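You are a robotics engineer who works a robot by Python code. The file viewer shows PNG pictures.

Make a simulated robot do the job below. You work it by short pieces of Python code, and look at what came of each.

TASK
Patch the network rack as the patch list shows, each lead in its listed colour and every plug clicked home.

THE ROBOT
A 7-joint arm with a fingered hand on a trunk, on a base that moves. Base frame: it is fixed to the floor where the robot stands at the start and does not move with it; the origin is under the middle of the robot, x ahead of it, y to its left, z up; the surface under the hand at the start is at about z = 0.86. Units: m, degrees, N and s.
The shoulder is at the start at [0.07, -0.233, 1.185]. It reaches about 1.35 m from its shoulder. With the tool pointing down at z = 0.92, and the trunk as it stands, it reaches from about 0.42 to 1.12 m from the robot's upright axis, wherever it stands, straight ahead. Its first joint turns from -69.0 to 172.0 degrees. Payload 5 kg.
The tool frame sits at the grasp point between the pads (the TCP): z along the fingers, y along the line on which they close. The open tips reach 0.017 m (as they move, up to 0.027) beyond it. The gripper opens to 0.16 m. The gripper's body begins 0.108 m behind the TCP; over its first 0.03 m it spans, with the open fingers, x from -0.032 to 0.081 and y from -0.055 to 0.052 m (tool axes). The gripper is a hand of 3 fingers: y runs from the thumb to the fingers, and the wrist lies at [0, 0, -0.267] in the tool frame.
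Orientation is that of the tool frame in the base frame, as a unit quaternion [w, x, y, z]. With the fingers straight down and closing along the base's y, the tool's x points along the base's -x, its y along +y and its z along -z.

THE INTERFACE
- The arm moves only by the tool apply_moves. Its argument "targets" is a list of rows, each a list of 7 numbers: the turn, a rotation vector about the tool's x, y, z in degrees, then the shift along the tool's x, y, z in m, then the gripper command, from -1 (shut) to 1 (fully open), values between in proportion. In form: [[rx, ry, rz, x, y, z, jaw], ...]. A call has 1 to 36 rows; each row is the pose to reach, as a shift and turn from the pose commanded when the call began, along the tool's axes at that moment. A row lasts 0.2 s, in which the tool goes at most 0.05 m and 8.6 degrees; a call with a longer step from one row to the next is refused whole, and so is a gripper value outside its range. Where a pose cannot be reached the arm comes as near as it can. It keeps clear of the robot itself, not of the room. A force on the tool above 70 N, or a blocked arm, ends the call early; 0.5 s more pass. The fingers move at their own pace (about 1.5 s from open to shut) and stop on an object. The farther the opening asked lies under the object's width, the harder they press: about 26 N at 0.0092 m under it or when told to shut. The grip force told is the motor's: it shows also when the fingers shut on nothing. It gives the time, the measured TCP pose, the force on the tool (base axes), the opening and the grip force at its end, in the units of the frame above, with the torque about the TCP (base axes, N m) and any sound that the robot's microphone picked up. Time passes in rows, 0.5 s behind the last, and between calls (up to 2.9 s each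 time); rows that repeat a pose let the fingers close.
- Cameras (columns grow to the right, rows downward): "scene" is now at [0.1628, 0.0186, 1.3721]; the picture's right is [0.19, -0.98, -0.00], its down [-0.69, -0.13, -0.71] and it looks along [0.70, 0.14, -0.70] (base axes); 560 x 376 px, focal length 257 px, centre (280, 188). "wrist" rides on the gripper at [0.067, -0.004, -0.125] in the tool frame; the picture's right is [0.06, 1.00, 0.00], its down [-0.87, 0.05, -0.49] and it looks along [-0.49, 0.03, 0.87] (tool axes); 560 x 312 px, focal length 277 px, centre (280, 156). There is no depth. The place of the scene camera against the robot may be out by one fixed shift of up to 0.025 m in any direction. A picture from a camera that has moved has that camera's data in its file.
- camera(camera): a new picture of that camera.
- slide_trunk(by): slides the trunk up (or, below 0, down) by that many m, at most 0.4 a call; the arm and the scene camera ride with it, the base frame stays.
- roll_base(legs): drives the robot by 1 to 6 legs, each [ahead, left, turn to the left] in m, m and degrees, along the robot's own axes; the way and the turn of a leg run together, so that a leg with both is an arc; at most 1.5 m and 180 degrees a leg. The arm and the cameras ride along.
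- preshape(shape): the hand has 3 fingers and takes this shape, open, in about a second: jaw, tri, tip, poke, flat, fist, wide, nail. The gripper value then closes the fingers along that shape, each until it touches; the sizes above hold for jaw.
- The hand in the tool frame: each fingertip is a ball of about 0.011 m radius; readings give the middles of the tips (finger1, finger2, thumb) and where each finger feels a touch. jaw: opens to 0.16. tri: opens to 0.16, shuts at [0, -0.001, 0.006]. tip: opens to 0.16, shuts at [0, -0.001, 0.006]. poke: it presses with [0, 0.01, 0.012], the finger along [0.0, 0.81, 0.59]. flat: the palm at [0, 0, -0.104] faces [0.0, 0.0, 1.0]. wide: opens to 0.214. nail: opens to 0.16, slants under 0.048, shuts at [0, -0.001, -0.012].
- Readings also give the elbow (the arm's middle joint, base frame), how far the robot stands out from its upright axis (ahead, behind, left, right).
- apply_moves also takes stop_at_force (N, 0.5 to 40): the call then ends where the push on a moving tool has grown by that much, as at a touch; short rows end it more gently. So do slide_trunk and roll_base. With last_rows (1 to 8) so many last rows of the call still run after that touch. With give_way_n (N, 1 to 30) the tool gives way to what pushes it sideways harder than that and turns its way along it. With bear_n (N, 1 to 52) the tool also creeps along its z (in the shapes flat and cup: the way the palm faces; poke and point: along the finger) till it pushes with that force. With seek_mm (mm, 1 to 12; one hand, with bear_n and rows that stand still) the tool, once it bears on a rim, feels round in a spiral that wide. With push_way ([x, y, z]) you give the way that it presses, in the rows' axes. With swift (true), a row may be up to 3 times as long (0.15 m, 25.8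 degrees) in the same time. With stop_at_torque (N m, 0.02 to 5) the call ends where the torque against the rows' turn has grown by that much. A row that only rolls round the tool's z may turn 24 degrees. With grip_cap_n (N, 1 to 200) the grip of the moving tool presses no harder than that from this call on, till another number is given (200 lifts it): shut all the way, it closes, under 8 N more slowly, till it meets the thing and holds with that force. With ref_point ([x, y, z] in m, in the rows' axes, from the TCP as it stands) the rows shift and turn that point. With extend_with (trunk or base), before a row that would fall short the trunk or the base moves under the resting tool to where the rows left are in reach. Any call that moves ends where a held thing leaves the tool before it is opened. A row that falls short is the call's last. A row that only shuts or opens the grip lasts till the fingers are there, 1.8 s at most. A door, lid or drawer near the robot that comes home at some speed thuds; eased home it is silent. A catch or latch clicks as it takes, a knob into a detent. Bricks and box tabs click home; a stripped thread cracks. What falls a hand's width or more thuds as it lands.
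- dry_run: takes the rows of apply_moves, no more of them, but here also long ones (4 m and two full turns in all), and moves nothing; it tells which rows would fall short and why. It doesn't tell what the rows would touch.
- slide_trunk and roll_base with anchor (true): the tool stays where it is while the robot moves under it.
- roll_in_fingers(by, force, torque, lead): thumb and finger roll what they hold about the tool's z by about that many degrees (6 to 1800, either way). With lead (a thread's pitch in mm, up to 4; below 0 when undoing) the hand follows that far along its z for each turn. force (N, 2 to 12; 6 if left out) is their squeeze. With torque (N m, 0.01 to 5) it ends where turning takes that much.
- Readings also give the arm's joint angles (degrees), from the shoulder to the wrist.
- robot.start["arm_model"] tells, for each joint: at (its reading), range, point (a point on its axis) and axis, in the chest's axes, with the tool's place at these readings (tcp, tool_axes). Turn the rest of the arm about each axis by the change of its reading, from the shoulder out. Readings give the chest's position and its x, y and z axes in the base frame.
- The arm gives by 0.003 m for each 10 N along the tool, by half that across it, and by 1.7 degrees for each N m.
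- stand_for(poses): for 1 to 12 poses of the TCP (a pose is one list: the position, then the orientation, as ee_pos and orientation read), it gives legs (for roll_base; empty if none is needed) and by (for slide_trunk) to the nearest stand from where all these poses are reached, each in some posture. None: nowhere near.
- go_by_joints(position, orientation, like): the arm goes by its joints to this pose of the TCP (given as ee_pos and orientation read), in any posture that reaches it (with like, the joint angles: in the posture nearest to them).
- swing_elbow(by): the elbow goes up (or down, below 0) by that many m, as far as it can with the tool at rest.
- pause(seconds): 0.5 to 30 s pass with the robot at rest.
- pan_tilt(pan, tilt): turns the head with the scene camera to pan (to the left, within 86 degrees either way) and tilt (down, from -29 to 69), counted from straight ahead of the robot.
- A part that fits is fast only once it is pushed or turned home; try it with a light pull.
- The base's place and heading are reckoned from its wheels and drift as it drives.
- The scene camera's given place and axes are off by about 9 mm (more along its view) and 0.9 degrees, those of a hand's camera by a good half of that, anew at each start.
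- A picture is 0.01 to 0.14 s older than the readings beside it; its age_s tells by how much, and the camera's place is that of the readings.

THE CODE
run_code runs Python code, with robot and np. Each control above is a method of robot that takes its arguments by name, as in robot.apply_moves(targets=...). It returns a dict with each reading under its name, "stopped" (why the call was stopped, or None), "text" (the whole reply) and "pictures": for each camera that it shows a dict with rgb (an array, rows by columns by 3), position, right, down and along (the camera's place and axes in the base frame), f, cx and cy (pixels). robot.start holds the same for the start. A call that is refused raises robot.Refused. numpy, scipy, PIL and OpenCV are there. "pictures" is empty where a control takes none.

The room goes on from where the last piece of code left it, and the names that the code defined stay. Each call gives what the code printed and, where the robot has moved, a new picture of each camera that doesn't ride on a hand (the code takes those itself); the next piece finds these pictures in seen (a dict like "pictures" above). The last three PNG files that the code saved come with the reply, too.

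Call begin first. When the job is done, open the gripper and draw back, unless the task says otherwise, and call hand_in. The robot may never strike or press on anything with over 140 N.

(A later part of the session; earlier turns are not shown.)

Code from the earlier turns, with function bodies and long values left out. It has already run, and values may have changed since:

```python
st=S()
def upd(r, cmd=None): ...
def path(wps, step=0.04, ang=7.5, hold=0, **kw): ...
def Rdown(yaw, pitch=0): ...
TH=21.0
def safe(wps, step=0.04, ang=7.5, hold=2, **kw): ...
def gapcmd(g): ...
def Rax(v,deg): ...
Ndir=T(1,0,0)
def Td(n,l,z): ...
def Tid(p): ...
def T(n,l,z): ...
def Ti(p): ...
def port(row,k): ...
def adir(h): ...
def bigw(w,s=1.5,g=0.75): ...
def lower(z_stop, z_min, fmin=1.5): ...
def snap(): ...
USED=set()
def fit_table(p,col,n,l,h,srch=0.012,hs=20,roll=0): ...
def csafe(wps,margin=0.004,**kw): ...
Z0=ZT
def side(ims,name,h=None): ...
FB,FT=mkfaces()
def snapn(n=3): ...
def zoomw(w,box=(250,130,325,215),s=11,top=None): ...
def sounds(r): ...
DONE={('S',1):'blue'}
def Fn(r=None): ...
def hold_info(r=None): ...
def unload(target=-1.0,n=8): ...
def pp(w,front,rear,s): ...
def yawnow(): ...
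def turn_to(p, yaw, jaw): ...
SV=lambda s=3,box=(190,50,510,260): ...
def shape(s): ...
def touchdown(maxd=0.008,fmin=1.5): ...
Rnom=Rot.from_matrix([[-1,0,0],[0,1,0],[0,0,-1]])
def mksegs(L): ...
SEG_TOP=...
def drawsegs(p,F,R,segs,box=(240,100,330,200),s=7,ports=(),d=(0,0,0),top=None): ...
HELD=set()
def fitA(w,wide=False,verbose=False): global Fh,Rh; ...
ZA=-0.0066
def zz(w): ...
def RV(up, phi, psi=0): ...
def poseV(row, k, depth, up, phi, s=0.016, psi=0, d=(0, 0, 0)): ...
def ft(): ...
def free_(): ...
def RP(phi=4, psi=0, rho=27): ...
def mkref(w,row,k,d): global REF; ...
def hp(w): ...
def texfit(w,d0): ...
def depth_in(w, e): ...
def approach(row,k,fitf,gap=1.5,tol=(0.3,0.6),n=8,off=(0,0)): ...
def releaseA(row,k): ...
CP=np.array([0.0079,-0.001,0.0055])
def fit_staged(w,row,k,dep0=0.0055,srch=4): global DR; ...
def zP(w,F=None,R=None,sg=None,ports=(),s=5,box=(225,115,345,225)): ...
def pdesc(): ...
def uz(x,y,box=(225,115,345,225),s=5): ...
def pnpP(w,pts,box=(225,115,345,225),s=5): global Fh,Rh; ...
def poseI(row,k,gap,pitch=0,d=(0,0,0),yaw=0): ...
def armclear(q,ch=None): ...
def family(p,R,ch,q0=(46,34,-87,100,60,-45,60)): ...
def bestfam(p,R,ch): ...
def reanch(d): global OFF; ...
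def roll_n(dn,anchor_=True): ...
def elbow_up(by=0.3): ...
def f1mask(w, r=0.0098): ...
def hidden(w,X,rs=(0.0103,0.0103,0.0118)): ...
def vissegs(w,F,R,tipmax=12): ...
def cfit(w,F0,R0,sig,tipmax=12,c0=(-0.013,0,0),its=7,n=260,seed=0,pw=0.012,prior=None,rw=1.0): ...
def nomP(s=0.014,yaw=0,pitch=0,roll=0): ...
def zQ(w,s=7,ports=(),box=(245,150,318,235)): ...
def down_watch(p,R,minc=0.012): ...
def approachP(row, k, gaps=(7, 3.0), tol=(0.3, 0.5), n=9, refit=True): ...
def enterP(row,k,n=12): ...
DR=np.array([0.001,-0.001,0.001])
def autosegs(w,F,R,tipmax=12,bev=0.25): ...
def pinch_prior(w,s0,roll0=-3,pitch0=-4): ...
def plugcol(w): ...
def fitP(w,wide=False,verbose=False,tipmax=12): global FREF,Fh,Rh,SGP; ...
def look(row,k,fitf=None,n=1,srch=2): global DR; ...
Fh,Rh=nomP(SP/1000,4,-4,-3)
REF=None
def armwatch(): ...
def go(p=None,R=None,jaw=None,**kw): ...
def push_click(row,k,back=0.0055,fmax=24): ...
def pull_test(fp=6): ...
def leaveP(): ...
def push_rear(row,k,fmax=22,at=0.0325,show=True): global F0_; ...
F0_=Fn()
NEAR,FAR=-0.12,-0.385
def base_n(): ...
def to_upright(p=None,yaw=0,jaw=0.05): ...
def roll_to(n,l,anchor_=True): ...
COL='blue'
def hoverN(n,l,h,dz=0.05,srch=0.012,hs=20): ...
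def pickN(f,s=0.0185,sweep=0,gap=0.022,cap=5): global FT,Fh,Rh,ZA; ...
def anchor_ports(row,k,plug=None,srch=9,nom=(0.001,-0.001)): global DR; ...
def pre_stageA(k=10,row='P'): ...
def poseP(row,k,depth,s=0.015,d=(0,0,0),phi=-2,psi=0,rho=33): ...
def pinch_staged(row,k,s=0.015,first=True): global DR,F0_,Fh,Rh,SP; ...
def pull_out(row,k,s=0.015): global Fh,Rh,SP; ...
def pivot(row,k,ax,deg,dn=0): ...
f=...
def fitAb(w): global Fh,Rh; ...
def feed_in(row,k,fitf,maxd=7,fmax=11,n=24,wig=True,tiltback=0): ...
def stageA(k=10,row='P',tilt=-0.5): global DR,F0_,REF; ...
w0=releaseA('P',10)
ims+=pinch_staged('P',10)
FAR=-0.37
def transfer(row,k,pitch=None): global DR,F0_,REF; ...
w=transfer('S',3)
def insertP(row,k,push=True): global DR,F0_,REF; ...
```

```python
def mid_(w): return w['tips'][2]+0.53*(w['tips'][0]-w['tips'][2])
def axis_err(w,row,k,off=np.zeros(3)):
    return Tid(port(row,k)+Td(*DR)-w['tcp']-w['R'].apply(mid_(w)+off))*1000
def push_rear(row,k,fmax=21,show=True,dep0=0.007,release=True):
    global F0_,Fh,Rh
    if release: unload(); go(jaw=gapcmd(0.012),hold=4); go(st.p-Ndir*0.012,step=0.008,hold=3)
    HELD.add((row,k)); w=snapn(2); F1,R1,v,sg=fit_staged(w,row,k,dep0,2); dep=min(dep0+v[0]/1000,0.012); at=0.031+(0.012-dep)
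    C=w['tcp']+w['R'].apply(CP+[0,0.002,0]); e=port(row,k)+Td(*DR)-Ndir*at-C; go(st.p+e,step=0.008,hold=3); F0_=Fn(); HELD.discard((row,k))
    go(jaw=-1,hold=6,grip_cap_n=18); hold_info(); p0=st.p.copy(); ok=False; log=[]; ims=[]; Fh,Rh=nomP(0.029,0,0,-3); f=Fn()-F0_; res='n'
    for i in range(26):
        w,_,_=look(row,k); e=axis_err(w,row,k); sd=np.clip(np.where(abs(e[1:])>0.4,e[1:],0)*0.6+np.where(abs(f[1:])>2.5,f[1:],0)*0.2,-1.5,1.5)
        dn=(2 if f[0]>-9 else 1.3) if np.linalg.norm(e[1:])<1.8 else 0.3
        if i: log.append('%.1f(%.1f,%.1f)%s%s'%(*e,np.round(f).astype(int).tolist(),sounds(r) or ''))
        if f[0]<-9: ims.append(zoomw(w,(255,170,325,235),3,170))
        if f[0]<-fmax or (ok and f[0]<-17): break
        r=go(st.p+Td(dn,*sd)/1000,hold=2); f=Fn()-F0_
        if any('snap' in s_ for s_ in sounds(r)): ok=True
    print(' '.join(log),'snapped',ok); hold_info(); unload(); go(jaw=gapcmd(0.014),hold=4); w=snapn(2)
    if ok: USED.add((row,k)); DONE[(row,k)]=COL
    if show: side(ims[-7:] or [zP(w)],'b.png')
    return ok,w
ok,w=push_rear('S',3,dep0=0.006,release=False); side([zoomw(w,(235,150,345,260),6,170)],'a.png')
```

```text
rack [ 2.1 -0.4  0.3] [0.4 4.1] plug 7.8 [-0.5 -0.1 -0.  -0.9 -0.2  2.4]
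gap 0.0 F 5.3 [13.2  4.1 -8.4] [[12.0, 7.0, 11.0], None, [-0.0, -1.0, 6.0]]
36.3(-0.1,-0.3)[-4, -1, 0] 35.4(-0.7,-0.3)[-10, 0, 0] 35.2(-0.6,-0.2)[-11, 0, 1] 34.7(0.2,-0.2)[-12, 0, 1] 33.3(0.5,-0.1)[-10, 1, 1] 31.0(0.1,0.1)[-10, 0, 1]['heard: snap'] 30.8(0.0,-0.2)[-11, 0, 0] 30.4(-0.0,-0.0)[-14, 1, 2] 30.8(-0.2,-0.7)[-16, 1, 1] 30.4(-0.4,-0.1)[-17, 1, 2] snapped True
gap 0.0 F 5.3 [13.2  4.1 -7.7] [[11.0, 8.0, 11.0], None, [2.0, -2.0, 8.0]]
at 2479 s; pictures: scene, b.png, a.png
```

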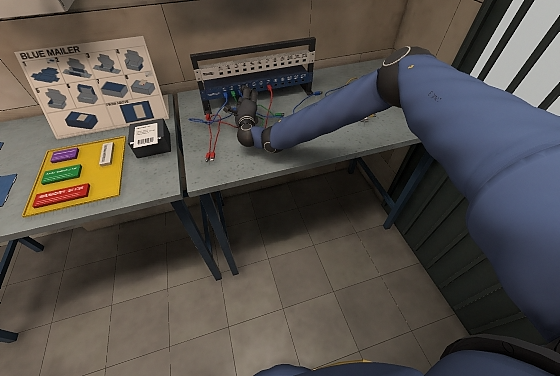

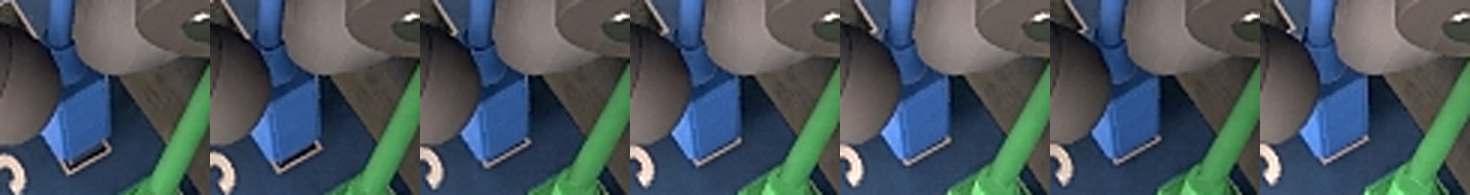

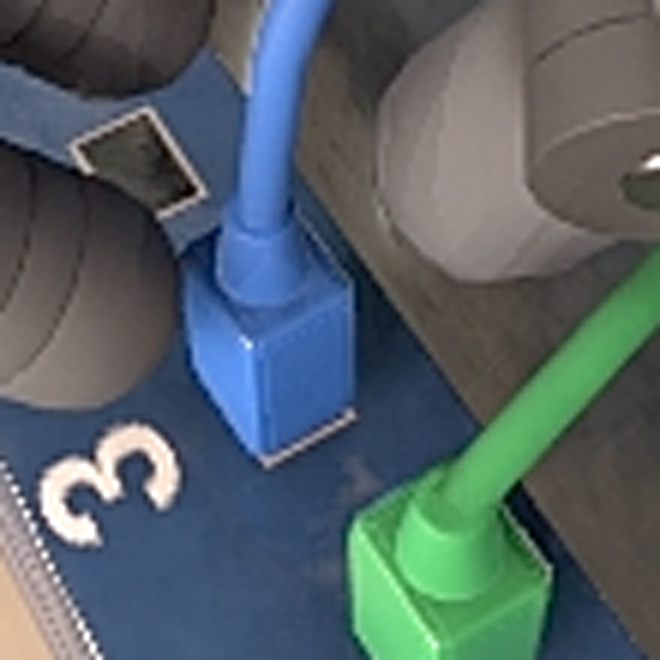

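```python
def after_insert(row):
    w=leaveP(); HELD.clear()
    to_upright(T(0.52,Ti(st.p)[1],1.14))
    if abs(base_n()-NEAR)>0.03: roll_to(NEAR,0.267)
    shape('nail'); go(jaw=gapcmd(0.09),hold=1)
def survey(n,l,z=1.08,yaw=0,s=2.7):
    wp=turn_to(T(n,l,z),yaw,gapcmd(0.12)); csafe(wp,hold=3); w=snapn(2); side([bigw(w,s)],'a.png'); print('elbow',Ti(st.r['elbow']).round(2)); return w
after_insert('S'); w=survey(0.56,-0.30,1.10); side([SV(4,(180,90,440,230))],'b.png')
```

```text
base [-0.109  0.269  0.   ] 0.03 None [0.526 0.138 1.14 ] elbow [ 0.36 -0.24  1.63]
elbow [ 0.16 -0.46  1.52]
at 2506 s; pictures: scene, a.png, b.png
```

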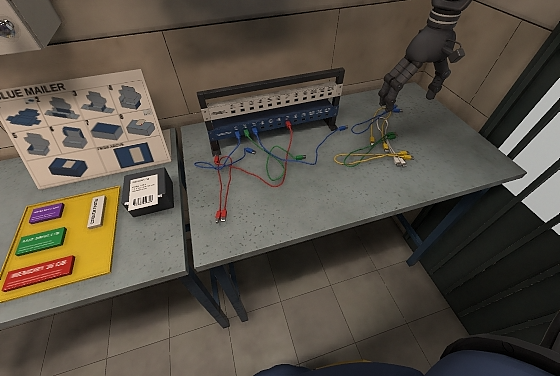

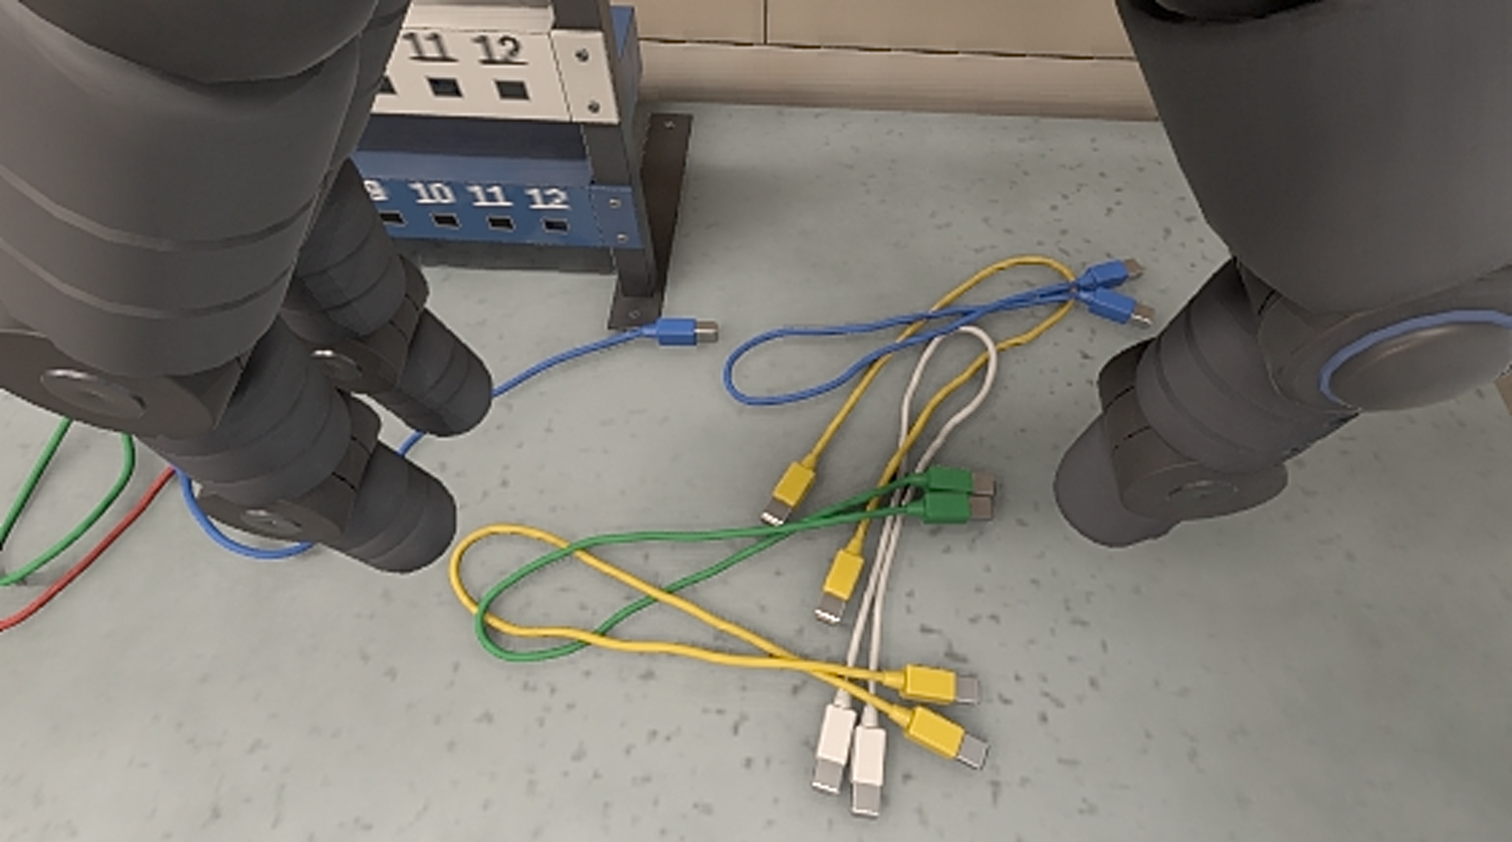

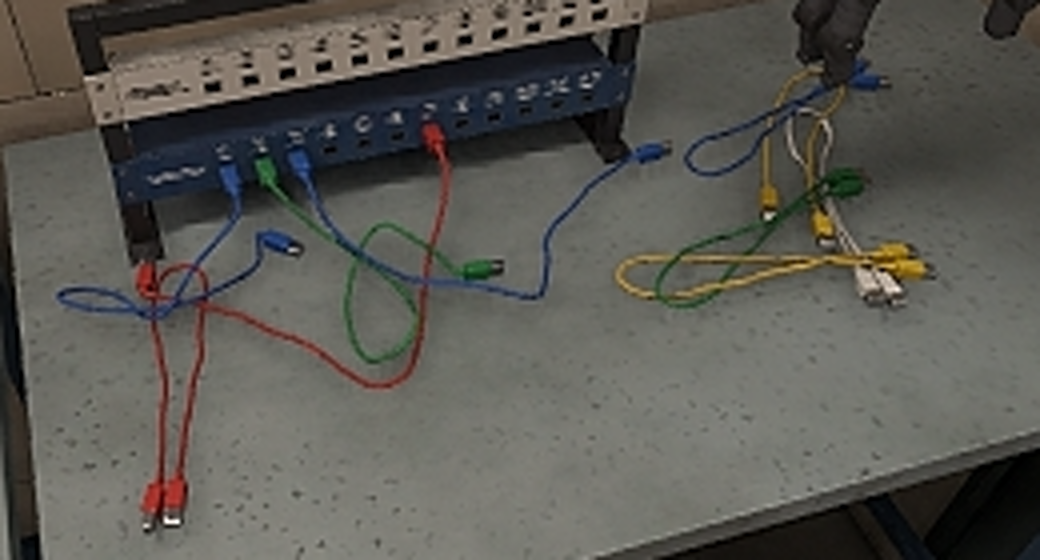

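```python
COL='yellow'; w,f=hoverN(*pp(w,(952,684),(903,680),2.7)); print(f); side([bigw(w,1.6)],'b.png'); w=pickN(f,sweep=0.055)
```

```text
flat (0.567, -0.3884, -93.5, 959.1, 0) side (0.567, -0.3872, -95.0, 846.1, 90)
(0.567, -0.3884, -93.5, 959.1, 0)
corr [-1.5 -0.4  0. ] (0.5647, -0.3882, -94.9, 1140.6, 0)
STOPPED: stopped in row 7: the force on the tool changed by as much as was asked; the commanded pose now lies on the row's line, as far along as the tool got
down z 0.8710 [0.9 0.6 2.5] gap 0.0166 F 0.0 [ 18.7  18.2 -19.9] [None, None, [0.0, -21.0, -2.0]]
corr [-0.5 -1.7  0. ] (0.566, -0.3884, -94.3, 1161.8, 0)
STOPPED: stopped in row 6: the force on the tool changed by as much as was asked; the commanded pose now lies on the row's line, as far along as the tool got
down z 0.8714 [0.3 0.5 3.2] gap 0.0216 F 0.1 [ 21.   21.1 -23. ] [None, None, [-0.0, -21.0, -2.0]]
corr [-1.6 -1.1  0. ] (0.5661, -0.3901, -92.8, 1164.2, 0)
STOPPED: stopped in row 6: the force on the tool changed by as much as was asked; the commanded pose now lies on the row's line, as far along as the tool got
down z 0.8712 [0.3 0.3 2.5] gap 0.0224 F 0.1 [ 22.   21.5 -22.6] [None, None, [-0.0, -22.0, -2.0]]
Traceback (most recent call last):
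  File "code287", line 1, in <module>
    COL='yellow'; w,f=hoverN(*pp(w,(952,684),(903,680),2.7)); print(f); side([bigw(w,1.6)],'b.png'); w=pickN(f,sweep=0.055)
                                                                                                       ~~~~~^^^^^^^^^^^^^^^
  File "code276", line 17, in pickN
    if t==2: side([bigw(w1,2)],'a.png'); raise RuntimeError('stands on something')
                                         ^^^^^^^^^^^^^^^^^^^^^^^^^^^^^^^^^^^^^^^^^
RuntimeError: stands on something
at 2530 s; pictures: scene, b.png, a.png
```

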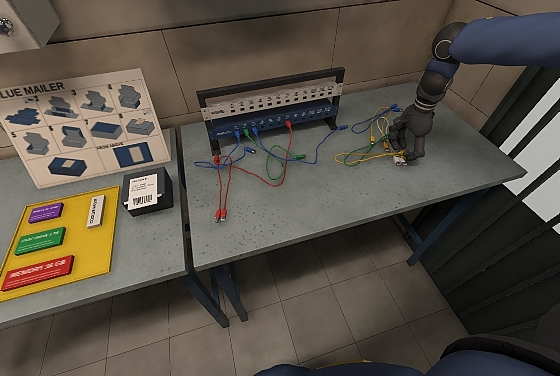

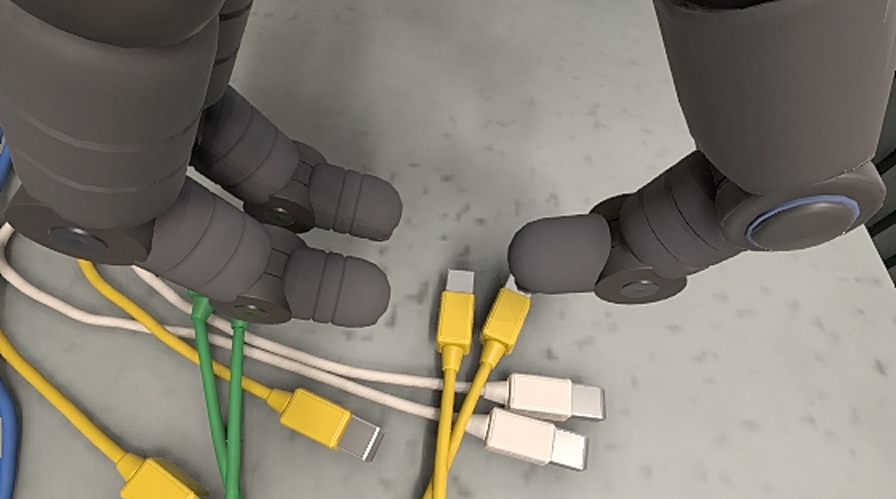

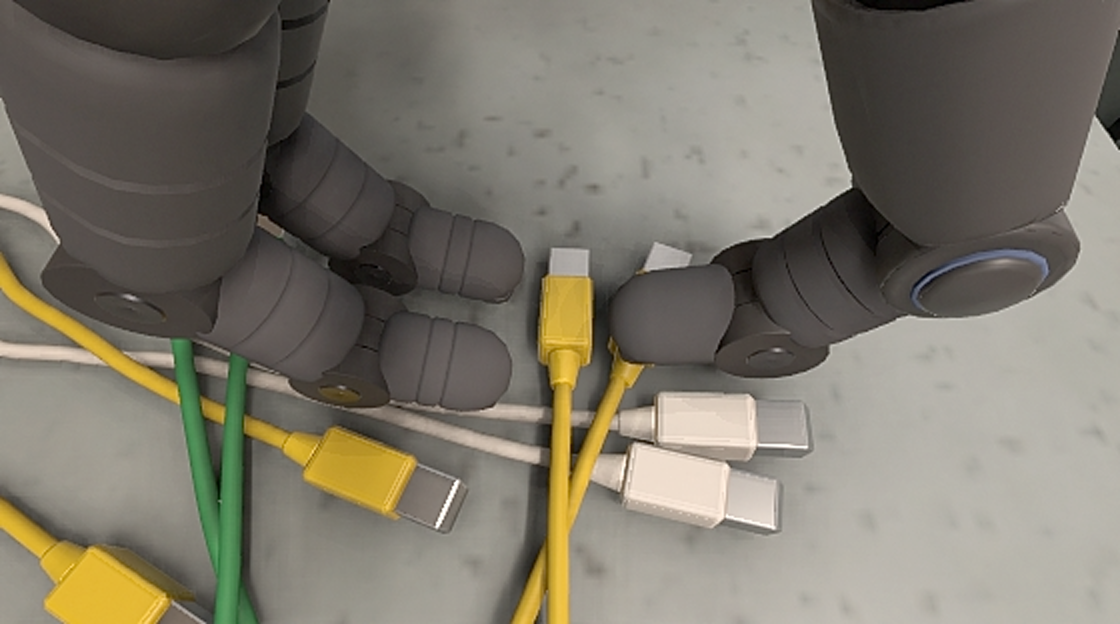

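```python
def sweep_side(sd,dist=0.03,g0=0.022,press=2.5):
    # sd: +1 the fingers' side, -1 the thumb's, 0 both
    n=10; rows=[[0,0,0,0,sd*dist/2*(i+1)/n,0,gapcmd(g0+dist*(1 if sd else 1.6)*(i+1)/n)] for i in range(n)]; rows+=[rows[-1]]*2
    r=upd(robot.apply_moves(targets=rows,bear_n=press)); st.jaw=rows[-1][-1]; print('swept',sd,'z %.4f'%st.pm[2],r['stopped'])
def pickN(f,s=0.0185,gap=0.022,cap=5,side_=None,dist=0.03):
    global Fh,Rh,ZA,FT
    tgt=lambda g: T(g[0],g[1],0)-adir(g[2])*s; g=f; ims=[]
    for t in range(4):
        R=Rdown(TH+yawnow()+((g[2]-yawnow()+180)%360-180))
        go(tgt(g)+[0,0,Z0+0.022],R,jaw=gapcmd(gap),hold=3,step=0.015,stop_at_force=4); w=snap(); g=fit_table(w,COL,*g[:3],srch=0.006,hs=10 if t else 0,roll=g[4])
        dlt=tgt(g)-w['tcp']; dlt[2]=0; print('corr',(Tid(dlt)*1000).round(1),g)
        if np.linalg.norm(dlt)>0.012: side([bigw(w,2)],'a.png'); raise RuntimeError('lost the plug')
        go(st.p+dlt); st.p=st.p+[0,0,w['tcp'][2]-st.p[2]]
        lower(Z0+0.006,Z0-0.005,2.5); w1=snap(); z=(w1['tcp'][2]+st.pm[2])/2; print('down z %.4f'%z,Fn().round(1),end=' '); hold_info()
        if z<Z0+0.0018: break
        if t==3: side([bigw(w1,2)],'a.png'); raise RuntimeError('stands on something')
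        tc=st.r.get('touch') or [None]*3; fi,th_=bool(tc[0] or tc[1]),bool(tc[2]); sd=side_ if side_ is not None and t==0 else (1 if fi and not th_ else -1 if th_ and not fi else 0)
        sweep_side(sd,dist,gap); ims.append(zoomw(snap(),(170,90,400,300),2,230)); go(st.p+[0,0,0.022],hold=1)
    r=upd(robot.apply_moves(targets=[[0,0,0,0,0,0,-1]]*8,grip_cap_n=cap,bear_n=3)); st.jaw=-1; hold_info(); w2=snap()
    r=go(st.p+[0,0,0.024],step=0.008,hold=3); w=snapn(2); hold_info(); FT=g
    Fh,Rh=np.array([-s,-0.0016,ZA]),Rnom
    if g[4]==0: fitA(w,True,True); ims.append(drawsegs(w,Fh,Rh,SEG_TOP,box=(230,95,340,235),s=3,top=230))
    else: ims.append(zoomw(w,(230,95,340,235),3,230))
    side([zoomw(w1,(200,95,370,235),3,230)]+ims[-2:],'a.png'); return w
sweep_side(-1); go(st.p+[0,0,0.022],hold=1); w=pickN((0.5661,-0.3901,-92.8,0,0))
```

```text
swept -1 z 0.8663 None
corr [1.6 2.2 0. ] (0.5662, -0.3883, -93.5, 1208.6, 0)
STOPPED: stopped in row 6: the force on the tool changed by as much as was asked; the commanded pose now lies on the row's line, as far along as the tool got
down z 0.8708 [-1.3 -0.   1.8] gap 0.0222 F 0.1 [ 21.5  20.7 -23.1] [None, None, [0.0, -23.0, -2.0]]
swept -1 z 0.8665 None
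corr [ 0.7 -2.6  0. ] (0.5668, -0.3894, -94.3, 1160.8, 0)
STOPPED: stopped in row 5: the force on the tool changed by as much as was asked; the commanded pose now lies on the row's line, as far along as the tool got
down z 0.8710 [0.2 0.5 1.1] gap 0.0222 F 0.2 [ 21.5  21.1 -23.5] [None, None, [-1.0, -23.0, -1.0]]
swept -1 z 0.8673 None
corr [ 1.5 -1.4  0. ] (0.5663, -0.3905, -95.3, 1162.8, 0)
STOPPED: stopped in row 6: the force on the tool changed by as much as was asked; the commanded pose now lies on the row's line, as far along as the tool got
down z 0.8699 [0.1 0.5 2. ] gap 0.0211 F 0.2 [ 21.4  20.9 -22.6] [None, None, [0.0, -22.0, -2.0]]
swept -1 z 0.8667 None
corr [1.2 0.2 0. ] (0.5675, -0.39, -92.5, 1158.2, 0)
STOPPED: stopped in row 6: the force on the tool changed by as much as was asked; the commanded pose now lies on the row's line, as far along as the tool got
down z 0.8718 [-1.6  0.1  0.4] gap 0.0216 F 0.0 [ 20.9  21.3 -22.9] [None, None, [-0.0, -23.0, -2.0]]
Traceback (most recent call last):
  File "code288", line 25, in <module>
    sweep_side(-1); go(st.p+[0,0,0.022],hold=1); w=pickN((0.5661,-0.3901,-92.8,0,0))
                                                   ~~~~~^^^^^^^^^^^^^^^^^^^^^^^^^^^^
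  File "code288", line 16, in pickN
    if t==3: side([bigw(w1,2)],'a.png'); raise RuntimeError('stands on something')
                                         ^^^^^^^^^^^^^^^^^^^^^^^^^^^^^^^^^^^^^^^^^
RuntimeError: stands on something
at 2558 s; pictures: scene, a.png
```

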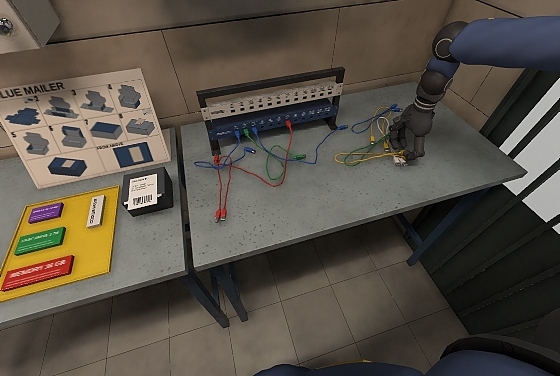

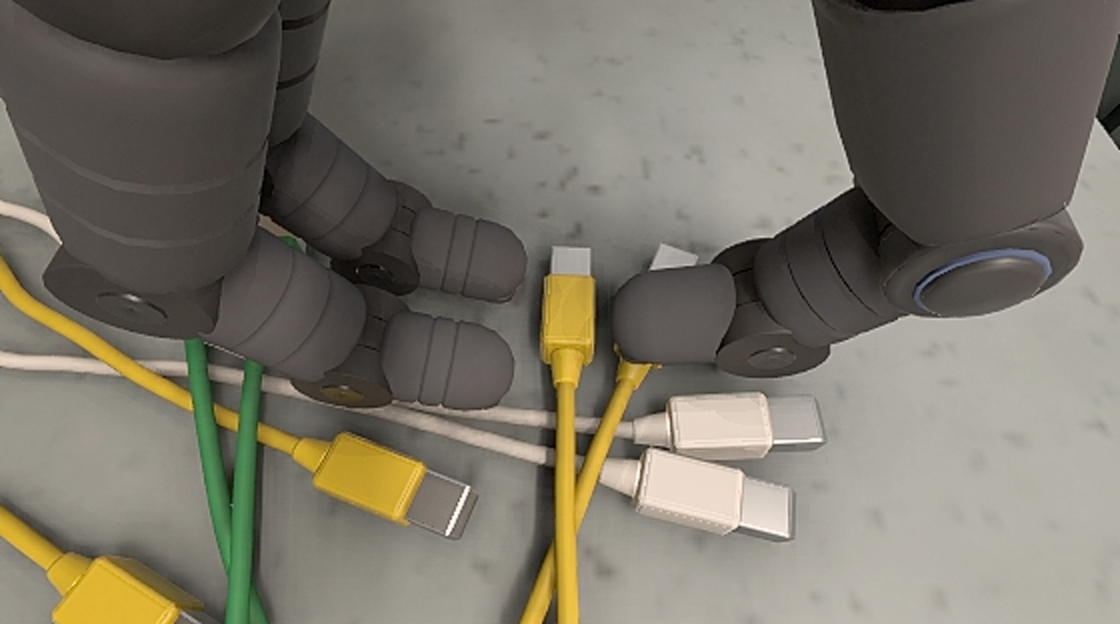

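```python
def jawclear(g,s=0.0185,gap=0.019,wide=0.06):
    go(st.p+[0,0,max(0,Z0+0.06-st.p[2])],hold=0); shape('jaw'); go(jaw=gapcmd(gap),hold=5); tgt=T(g[0],g[1],0)-adir(g[2])*s
    go(tgt+[0,0,Z0+0.04],hold=3,step=0.015,stop_at_force=4); w=snap(); d=tgt-w['tcp']; d[2]=0; go(st.p+d); st.p=st.p+[0,0,w['tcp'][2]-st.p[2]]
    lower(Z0+0.024,Z0+0.014,3); 
    if Fn()[2]<3: touchdown(0.003,3)
    print('jaw down z %.4f'%st.pm[2],Fn().round(1),end=' '); go(st.p-[0,0,0.0005],jaw=gapcmd(wide),hold=5); im=zoomw(snap(),(170,90,400,300),2,230)
    go(st.p+[0,0,0.035],hold=0); shape('nail'); go(jaw=gapcmd(0.03),hold=4); return im
def pickN(f,s=0.0185,gap=0.022,cap=5,clear_=False,wide=0.06):
    global Fh,Rh,ZA,FT
    tgt=lambda g: T(g[0],g[1],0)-adir(g[2])*s; g=f; ims=[]
    if clear_: go(R=Rdown(TH+yawnow()+((g[2]-yawnow()+180)%360-180))); ims.append(jawclear(g,s,wide=wide))
    for t in range(3):
        R=Rdown(TH+yawnow()+((g[2]-yawnow()+180)%360-180))
        go(tgt(g)+[0,0,Z0+0.022],R,jaw=gapcmd(gap),hold=3,step=0.015,stop_at_force=4); w=snap(); g=fit_table(w,COL,*g[:3],srch=0.008,hs=10 if t or clear_ else 0,roll=g[4])
        dlt=tgt(g)-w['tcp']; dlt[2]=0; print('corr',(Tid(dlt)*1000).round(1),g)
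        if np.linalg.norm(dlt)>0.014: side([bigw(w,2)],'a.png'); raise RuntimeError('lost the plug')
        go(st.p+dlt,Rdown(TH+yawnow()+((g[2]-yawnow()+180)%360-180))); st.p=st.p+[0,0,w['tcp'][2]-st.p[2]]
        lower(Z0+0.006,Z0-0.005,2.5); w1=snap(); z=(w1['tcp'][2]+st.pm[2])/2; print('down z %.4f'%z,Fn().round(1),end=' '); hold_info()
        if z<Z0+0.0018: break
        if t==2: side([bigw(w1,2)],'a.png'); raise RuntimeError('stands on something')
        ims.append(jawclear(g,s,wide=wide))
    r=upd(robot.apply_moves(targets=[[0,0,0,0,0,0,-1]]*8,grip_cap_n=cap,bear_n=3)); st.jaw=-1; hold_info(); w2=snap()
    r=go(st.p+[0,0,0.024],step=0.008,hold=3); w=snapn(2); hold_info(); FT=g
    Fh,Rh=np.array([-s,-0.0016,ZA]),Rnom
    if g[4]==0: fitA(w,True,True); ims.append(drawsegs(w,Fh,Rh,SEG_TOP,box=(230,95,340,235),s=3,top=230))
    else: ims.append(zoomw(w,(230,95,340,235),3,230))
    side([zoomw(w1,(200,95,370,235),3,230)]+ims[-2:],'a.png'); return w
w=pickN((0.5665,-0.3895,-94,0,0),clear_=True)
```

```text
STOPPED: stopped in row 5: the force on the tool changed by as much as was asked; the commanded pose now lies on the row's line, as far along as the tool got
jaw down z 0.8916 [-0.6 -0.8  4.4] corr [ 1.4 -1.   0. ] (0.5667, -0.3902, -95.1, 1137.9, 0)
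STOPPED: stopped in row 7: the force on the tool changed by as much as was asked; the commanded pose now lies on the row's line, as far along as the tool got
down z 0.8709 [ 0.2 -0.2  1.7] gap 0.0218 F 0.0 [ 21.   21.6 -22.8] [None, None, [0.0, -22.0, -2.0]]
STOPPED: stopped in row 5: the force on the tool changed by as much as was asked; the commanded pose now lies on the row's line, as far along as the tool got
jaw down z 0.8913 [-0.2  0.7  3.2] corr [1.  0.3 0. ] (0.5674, -0.3897, -93.8, 1172.2, 0)
STOPPED: stopped in row 6: the force on the tool changed by as much as was asked; the commanded pose now lies on the row's line, as far along as the tool got
down z 0.8716 [-0.5 -0.2  1.1] gap 0.0219 F 0.0 [ 21.9  20.3 -23.2] [None, None, [1.0, -23.0, -2.0]]
STOPPED: stopped in row 5: the force on the tool changed by as much as was asked; the commanded pose now lies on the row's line, as far along as the tool got
jaw down z 0.8903 [-1.7 -1.   4.4] corr [-0.4 -2.1  0. ] (0.5677, -0.3894, -93.9, 1149.3, 0)
STOPPED: stopped in row 5: the force on the tool changed by as much as was asked; the commanded pose now lies on the row's line, as far along as the tool got
down z 0.8714 [-0.1  0.4  1.5] gap 0.0221 F 0.0 [ 22.5  22.6 -23.2] [None, None, [0.0, -23.0, -2.0]]
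Traceback (most recent call last):
  File "code289", line 28, in <module>
    w=pickN((0.5665,-0.3895,-94,0,0),clear_=True)
  File "code289", line 20, in pickN
    if t==2: side([bigw(w1,2)],'a.png'); raise RuntimeError('stands on something')
                                         ^^^^^^^^^^^^^^^^^^^^^^^^^^^^^^^^^^^^^^^^^
RuntimeError: stands on something
at 2626 s; pictures: scene, a.png
```

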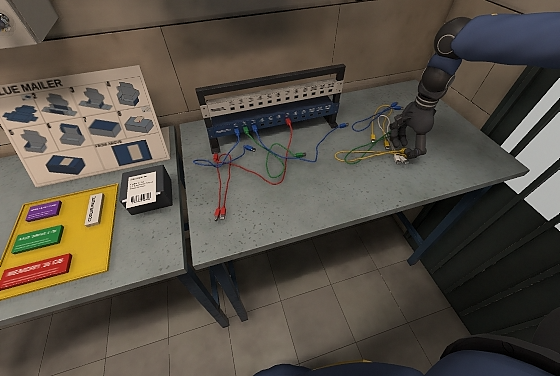

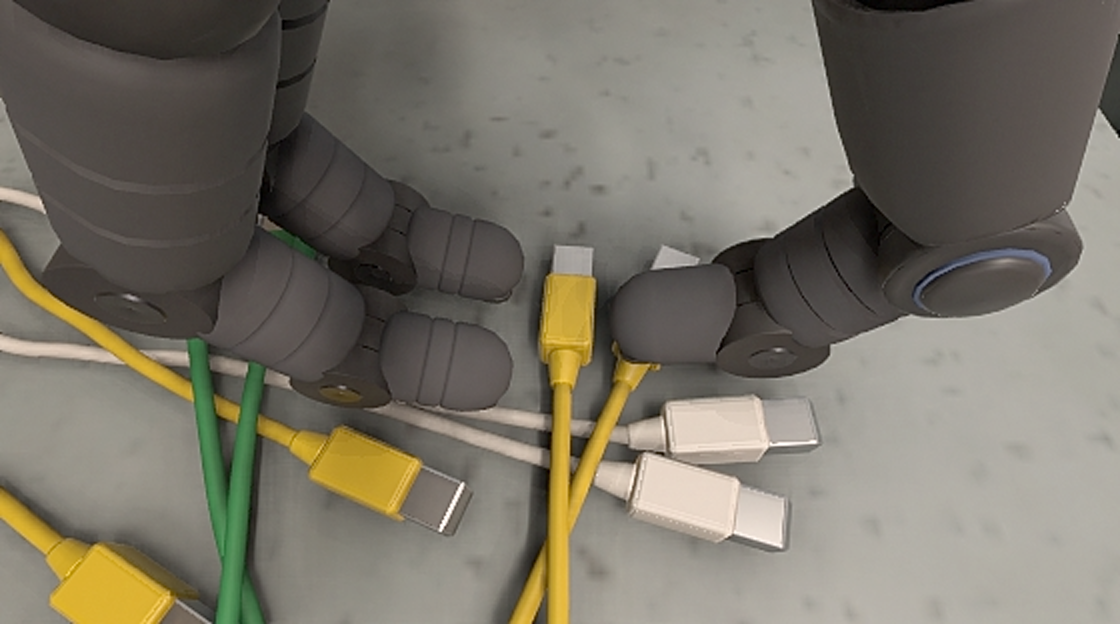

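```python
def thumb_path(pts,yaw,tilt=16,press=2.5,fmax=7):
    # pts: (n,l) of the thumb's middle on the table; the fingers stand off to the left of yaw, raised
    go(st.p+[0,0,max(0,Z0+0.075-st.p[2])],hold=0); shape('jaw'); j=gapcmd(0.07); th=np.array([0,-0.047,0.005])
    wp=turn_to(st.p,yaw,j); R=Rax(adir(yaw),tilt)*wp[-1][1]; P=lambda q,z:T(q[0],q[1],z)-R.apply(th)
    assert R.apply([0,1,0])[2]>0
    safe(wp[:-1]+[(P(pts[0],Z0+0.06),R,j)]); go(P(pts[0],Z0+0.032),step=0.01,hold=3,stop_at_force=4); w=snap(); d=P(pts[0],Z0+0.032)-w['tcp']; go(st.p+d); off=st.p-P(pts[0],Z0+0.032)
    zt=P(pts[0],Z0+0.011)[2]+off[2]; lower(zt+0.006,zt-0.004,press); h=st.p[2]-zt; print('thumb down, %.1f mm over the table'%(h*1000),Fn().round(1))
    rows=[(P(q,Z0+0.011)+off+[0,0,min(h,0.003)+0.001],R,j) for q in pts[1:]]; path(rows,step=0.006,hold=1,stop_at_force=fmax); w=snap(); go(st.p+[0,0,0.06],hold=1); return w
def rel_plug(g,s,lat):
    # point s behind the boot's front and lat to its left, in mm
    X=np.array([g[0],g[1]])+(-s*np.array([np.cos(np.radians(g[2])),np.sin(np.radians(g[2]))])+lat*np.array([-np.sin(np.radians(g[2])),np.cos(np.radians(g[2]))]))/1000; return X
g=(0.5672,-0.3895,-94,0,0)
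w1=thumb_path([rel_plug(g,-12,-15),rel_plug(g,-8,-30),rel_plug(g,18,-36)],-94); shape('nail'); w,f=hoverN(*g[:3]); side([bigw(w1,1.35),bigw(w,1.35)],'b.png'); print(f)
```

```text
thumb down, 1.0 mm over the table [-0.6  0.1  3.9]
flat (0.5707, -0.3913, -93.7, 961.7, 0) side (0.5712, -0.3902, -92.4, 851.8, 90)
(0.5707, -0.3913, -93.7, 961.7, 0)
at 2645 s; pictures: scene, b.png
```

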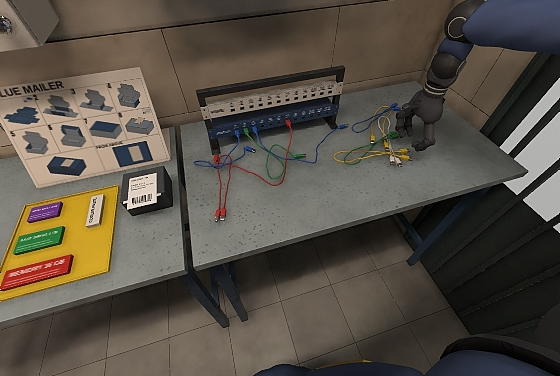

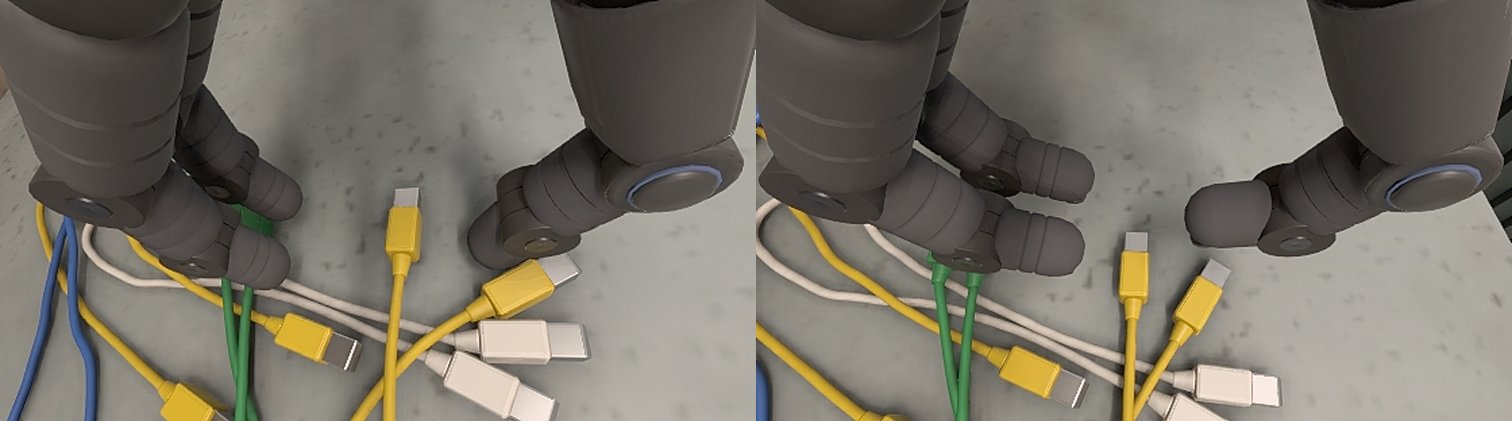

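```python
def pickN(f,s=0.0185,gap=0.022,cap=5,land=None,lat=0.0):
    global Fh,Rh,ZA,FT
    tgt=lambda g,s_: T(g[0],g[1],0)-adir(g[2])*s_+adir(g[2]+90)*lat; g=f; sl=s if land is None else land; Ry=lambda g:Rdown(TH+yawnow()+((g[2]-yawnow()+180)%360-180))
    go(tgt(g,sl)+[0,0,Z0+0.022],Ry(g),jaw=gapcmd(gap),hold=3,step=0.015,stop_at_force=4); w=snap(); g=fit_table(w,COL,*g[:3],srch=0.006,hs=0,roll=g[4])
    dlt=tgt(g,sl)-w['tcp']; dlt[2]=0; print('corr',(Tid(dlt)*1000).round(1),g)
    if np.linalg.norm(dlt)>0.014: side([bigw(w,2)],'a.png'); raise RuntimeError('lost the plug')
    go(st.p+dlt,Ry(g)); st.p=st.p+[0,0,w['tcp'][2]-st.p[2]]
    lower(Z0+0.006,Z0-0.005,2.5); w1=snap(); z=(w1['tcp'][2]+st.pm[2])/2; print('down z %.4f'%z,Fn().round(1),end=' '); hold_info(); ims=[zoomw(w1,(200,95,370,235),3,230)]
    if z>Z0+0.0022: side([bigw(w1,2)],'a.png'); raise RuntimeError('stands on something')
    if land is not None:
        go(st.p+[0,0,0.0022],hold=1); go(st.p-adir(g[2])*(s-sl),step=0.005,hold=3,stop_at_force=5); w=snap(); g=fit_table(w,COL,*g[:3],srch=0.006,hs=10,roll=g[4]); ims.append(zoomw(w,(200,95,370,235),3,230))
        dlt=tgt(g,s)-w['tcp']; dlt[2]=0; print('corr',(Tid(dlt)*1000).round(1),g)
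        if np.linalg.norm(dlt)>0.014: side([bigw(w,2)],'a.png'); raise RuntimeError('lost the plug')
        go(st.p+dlt,hold=1); touchdown(0.005,2.5); print('z %.4f'%st.pm[2],end=' '); hold_info()
    r=upd(robot.apply_moves(targets=[[0,0,0,0,0,0,-1]]*8,grip_cap_n=cap,bear_n=3)); st.jaw=-1; hold_info(); w2=snap()
    r=go(st.p+[0,0,0.024],step=0.008,hold=3); w=snapn(2); hold_info(); FT=g
    Fh,Rh=np.array([-s,-0.0016,ZA]),Rnom
    if g[4]==0: fitA(w,True,True); ims.append(drawsegs(w,Fh,Rh,SEG_TOP,box=(230,95,340,235),s=3,top=230))
    else: ims.append(zoomw(w,(230,95,340,235),3,230))
    side(ims,'a.png'); return w
w=pickN(f,land=-0.012)
```

```text
corr [-0.8 -0.3  0. ] (0.5711, -0.3911, -93.2, 1452.3, 0)
down z 0.8592 [-0.5 -0.7  2.8] gap 0.0218 F 0.0 [ 20.7  20.  -21.6] [[13.0, 20.0, -1.0], [-15.0, 19.0, -1.0], [-0.0, -22.0, -1.0]]
corr [6.4 1.6 0. ] (0.573, -0.3872, -103.3, 1564.3, 0)
z 0.8576 gap 0.0225 F 0.1 [ 20.6  22.4 -22.9] [[14.0, 18.0, -0.0], [-16.0, 18.0, -2.0], [-0.0, -23.0, -3.0]]
gap 0.0087 F 5.2 [ 13.5  13.8 -16.9] [[14.0, 7.0, -7.0], [-15.0, 9.0, -8.0], [-0.0, -8.0, -10.0]]
gap 0.0081 F 4.9 [ 13.5  13.8 -16.7] [[13.0, 4.0, -10.0], [-14.0, 5.0, -12.0], [-1.0, -8.0, -12.0]]
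top fit 9.29 [-18.9  -2.   -6.2] [-7.  -1.3 -1. ]
at 2664 s; pictures: scene, a.png
```

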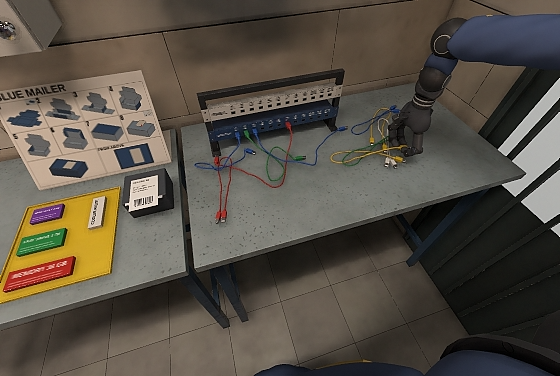

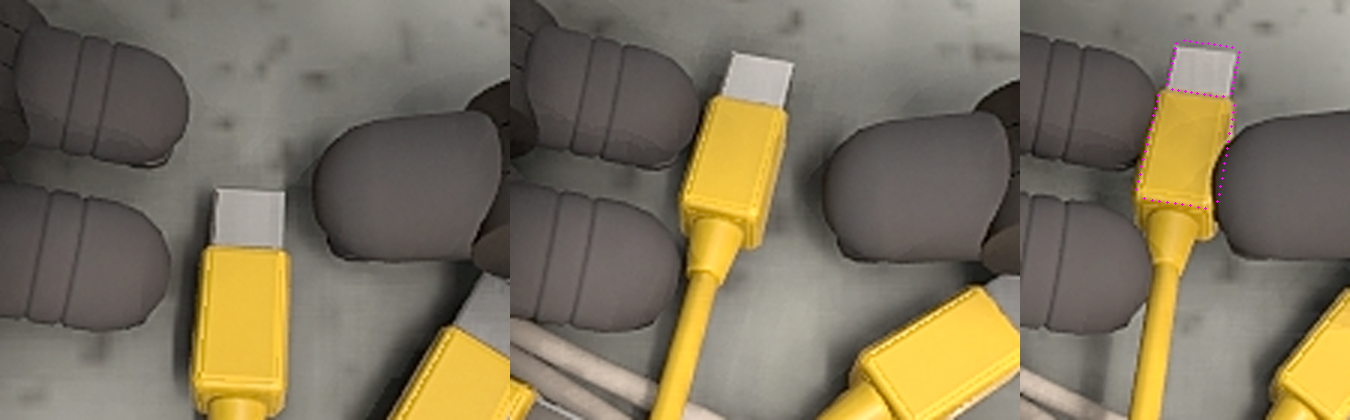

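```python
go(jaw=-1,hold=1,grip_cap_n=10); safe([(T(0.57,-0.46,0.95),Rdown(TH-90,5),-1),(T(0.58,-0.50,1.10),Rdown(TH-80,20),-1)],step=0.02); hold_info(); print(Ti(st.r['elbow'])); side([SV(5,(310,70,470,200))],'a.png')
```

```text
gap 0.0071 F 9.6 [ 13.5  13.8 -15.6] [[13.0, 4.0, -10.0], [-14.0, 7.0, -12.0], [-1.0, -7.0, -13.0]]
[ 0.1497 -0.4714  1.5064]
at 2671 s; pictures: scene, a.png
```

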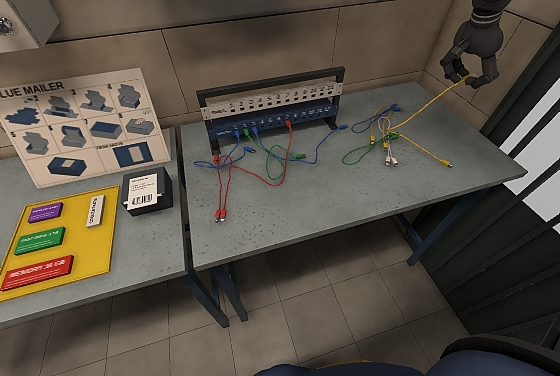

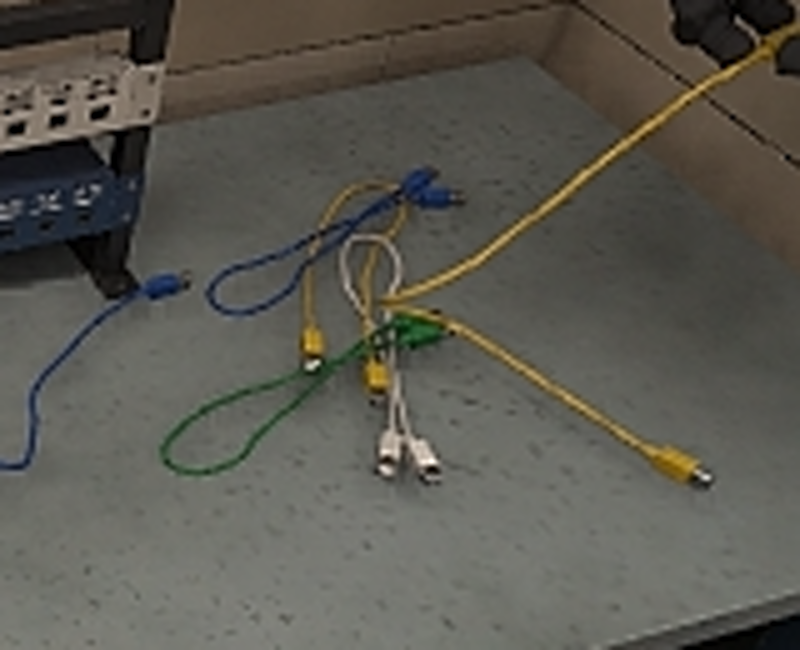

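```python
def stage_all(k=10):
    w=pre_stageA(k); w,dep,res=stageA(k); ims=[zoomw(w,(230,80,350,200),3.6,200)]
    if dep<4.8: side(ims+[bigw(w,1.5)],'a.png'); raise RuntimeError('not staged')
    releaseA('P',k); ims+=pinch_staged('P',k); w=pull_out('P',k); side(ims,'a.png'); side([zQ(w,7),SV(2.8)],'b.png'); return w
safe([(T(0.52,-0.34,1.08),Rdown(TH-45,10),-1),(T(0.52,-0.10,1.04),Rdown(TH),-1)],step=0.02); w=stage_all()
```

```text
anchor [ 3.5 -4.   0.6] [ 1.4 85.4]
top fit 7.07 [-19.1  -1.5  -6.3] [-7.4 -1.1 -0.9]
approach [13.0, -2.4, 1.3] [2.3, 0.4, 0.4] [1.9, 0.2, 0.1] [-1.1 -2.  -2.1]
-0.4(0.3,0.1)F[-0.1, -0.2, 0.2] 0.1(0.2,-0.1)F[0.2, 0.2, 0.1] 1.7(0.1,0.5)F[0.0, -0.0, -0.5] 2.9(0.2,0.6)F[-0.8, 0.1, -0.8] 2.8(0.4,0.6)F[-3.7, 0.6, -0.0] 2.6(-0.5,0.9)F[-7.9, 0.2, -0.6] w0 2.7(-0.7,0.8)F[-9.4, 0.3, -0.6] w1 1.9(-1.7,1.7)F[-10.3, 0.5, -0.1] w2 2.6(-0.9,0.8)F[-9.6, 1.5, -1.0] w3 2.0(-1.5,1.2)F[-10.7, 2.1, -0.2] 1.7(-2.5,2.1)F[-9.7, -0.6, 0.7] 1.9(-1.9,1.7)F[-9.5, 1.8, -0.4] 2.2(-2.1,1.1)F[-8.4, 0.1, -0.7] 2.0(-1.9,1.6)F[-9.7, 0.7, 0.6] w0 2.6(-2.2,2.5)F[-10.5, -1.1, 1.1] force
gap 0.0065 F 9.7 [ 13.1  12.9 -15.6] [[14.0, 4.0, -10.0], [-15.0, 5.0, -12.0], [-0.0, -6.0, -12.0]]
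Traceback (most recent call last):
  File "code293", line 5, in <module>
    safe([(T(0.52,-0.34,1.08),Rdown(TH-45,10),-1),(T(0.52,-0.10,1.04),Rdown(TH),-1)],step=0.02); w=stage_all()
                                                                                                   ~~~~~~~~~^^
  File "code293", line 3, in stage_all
    if dep<4.8: side(ims+[bigw(w,1.5)],'a.png'); raise RuntimeError('not staged')
                                                 ^^^^^^^^^^^^^^^^^^^^^^^^^^^^^^^^
RuntimeError: not staged
at 2705 s; pictures: scene, a.png
```

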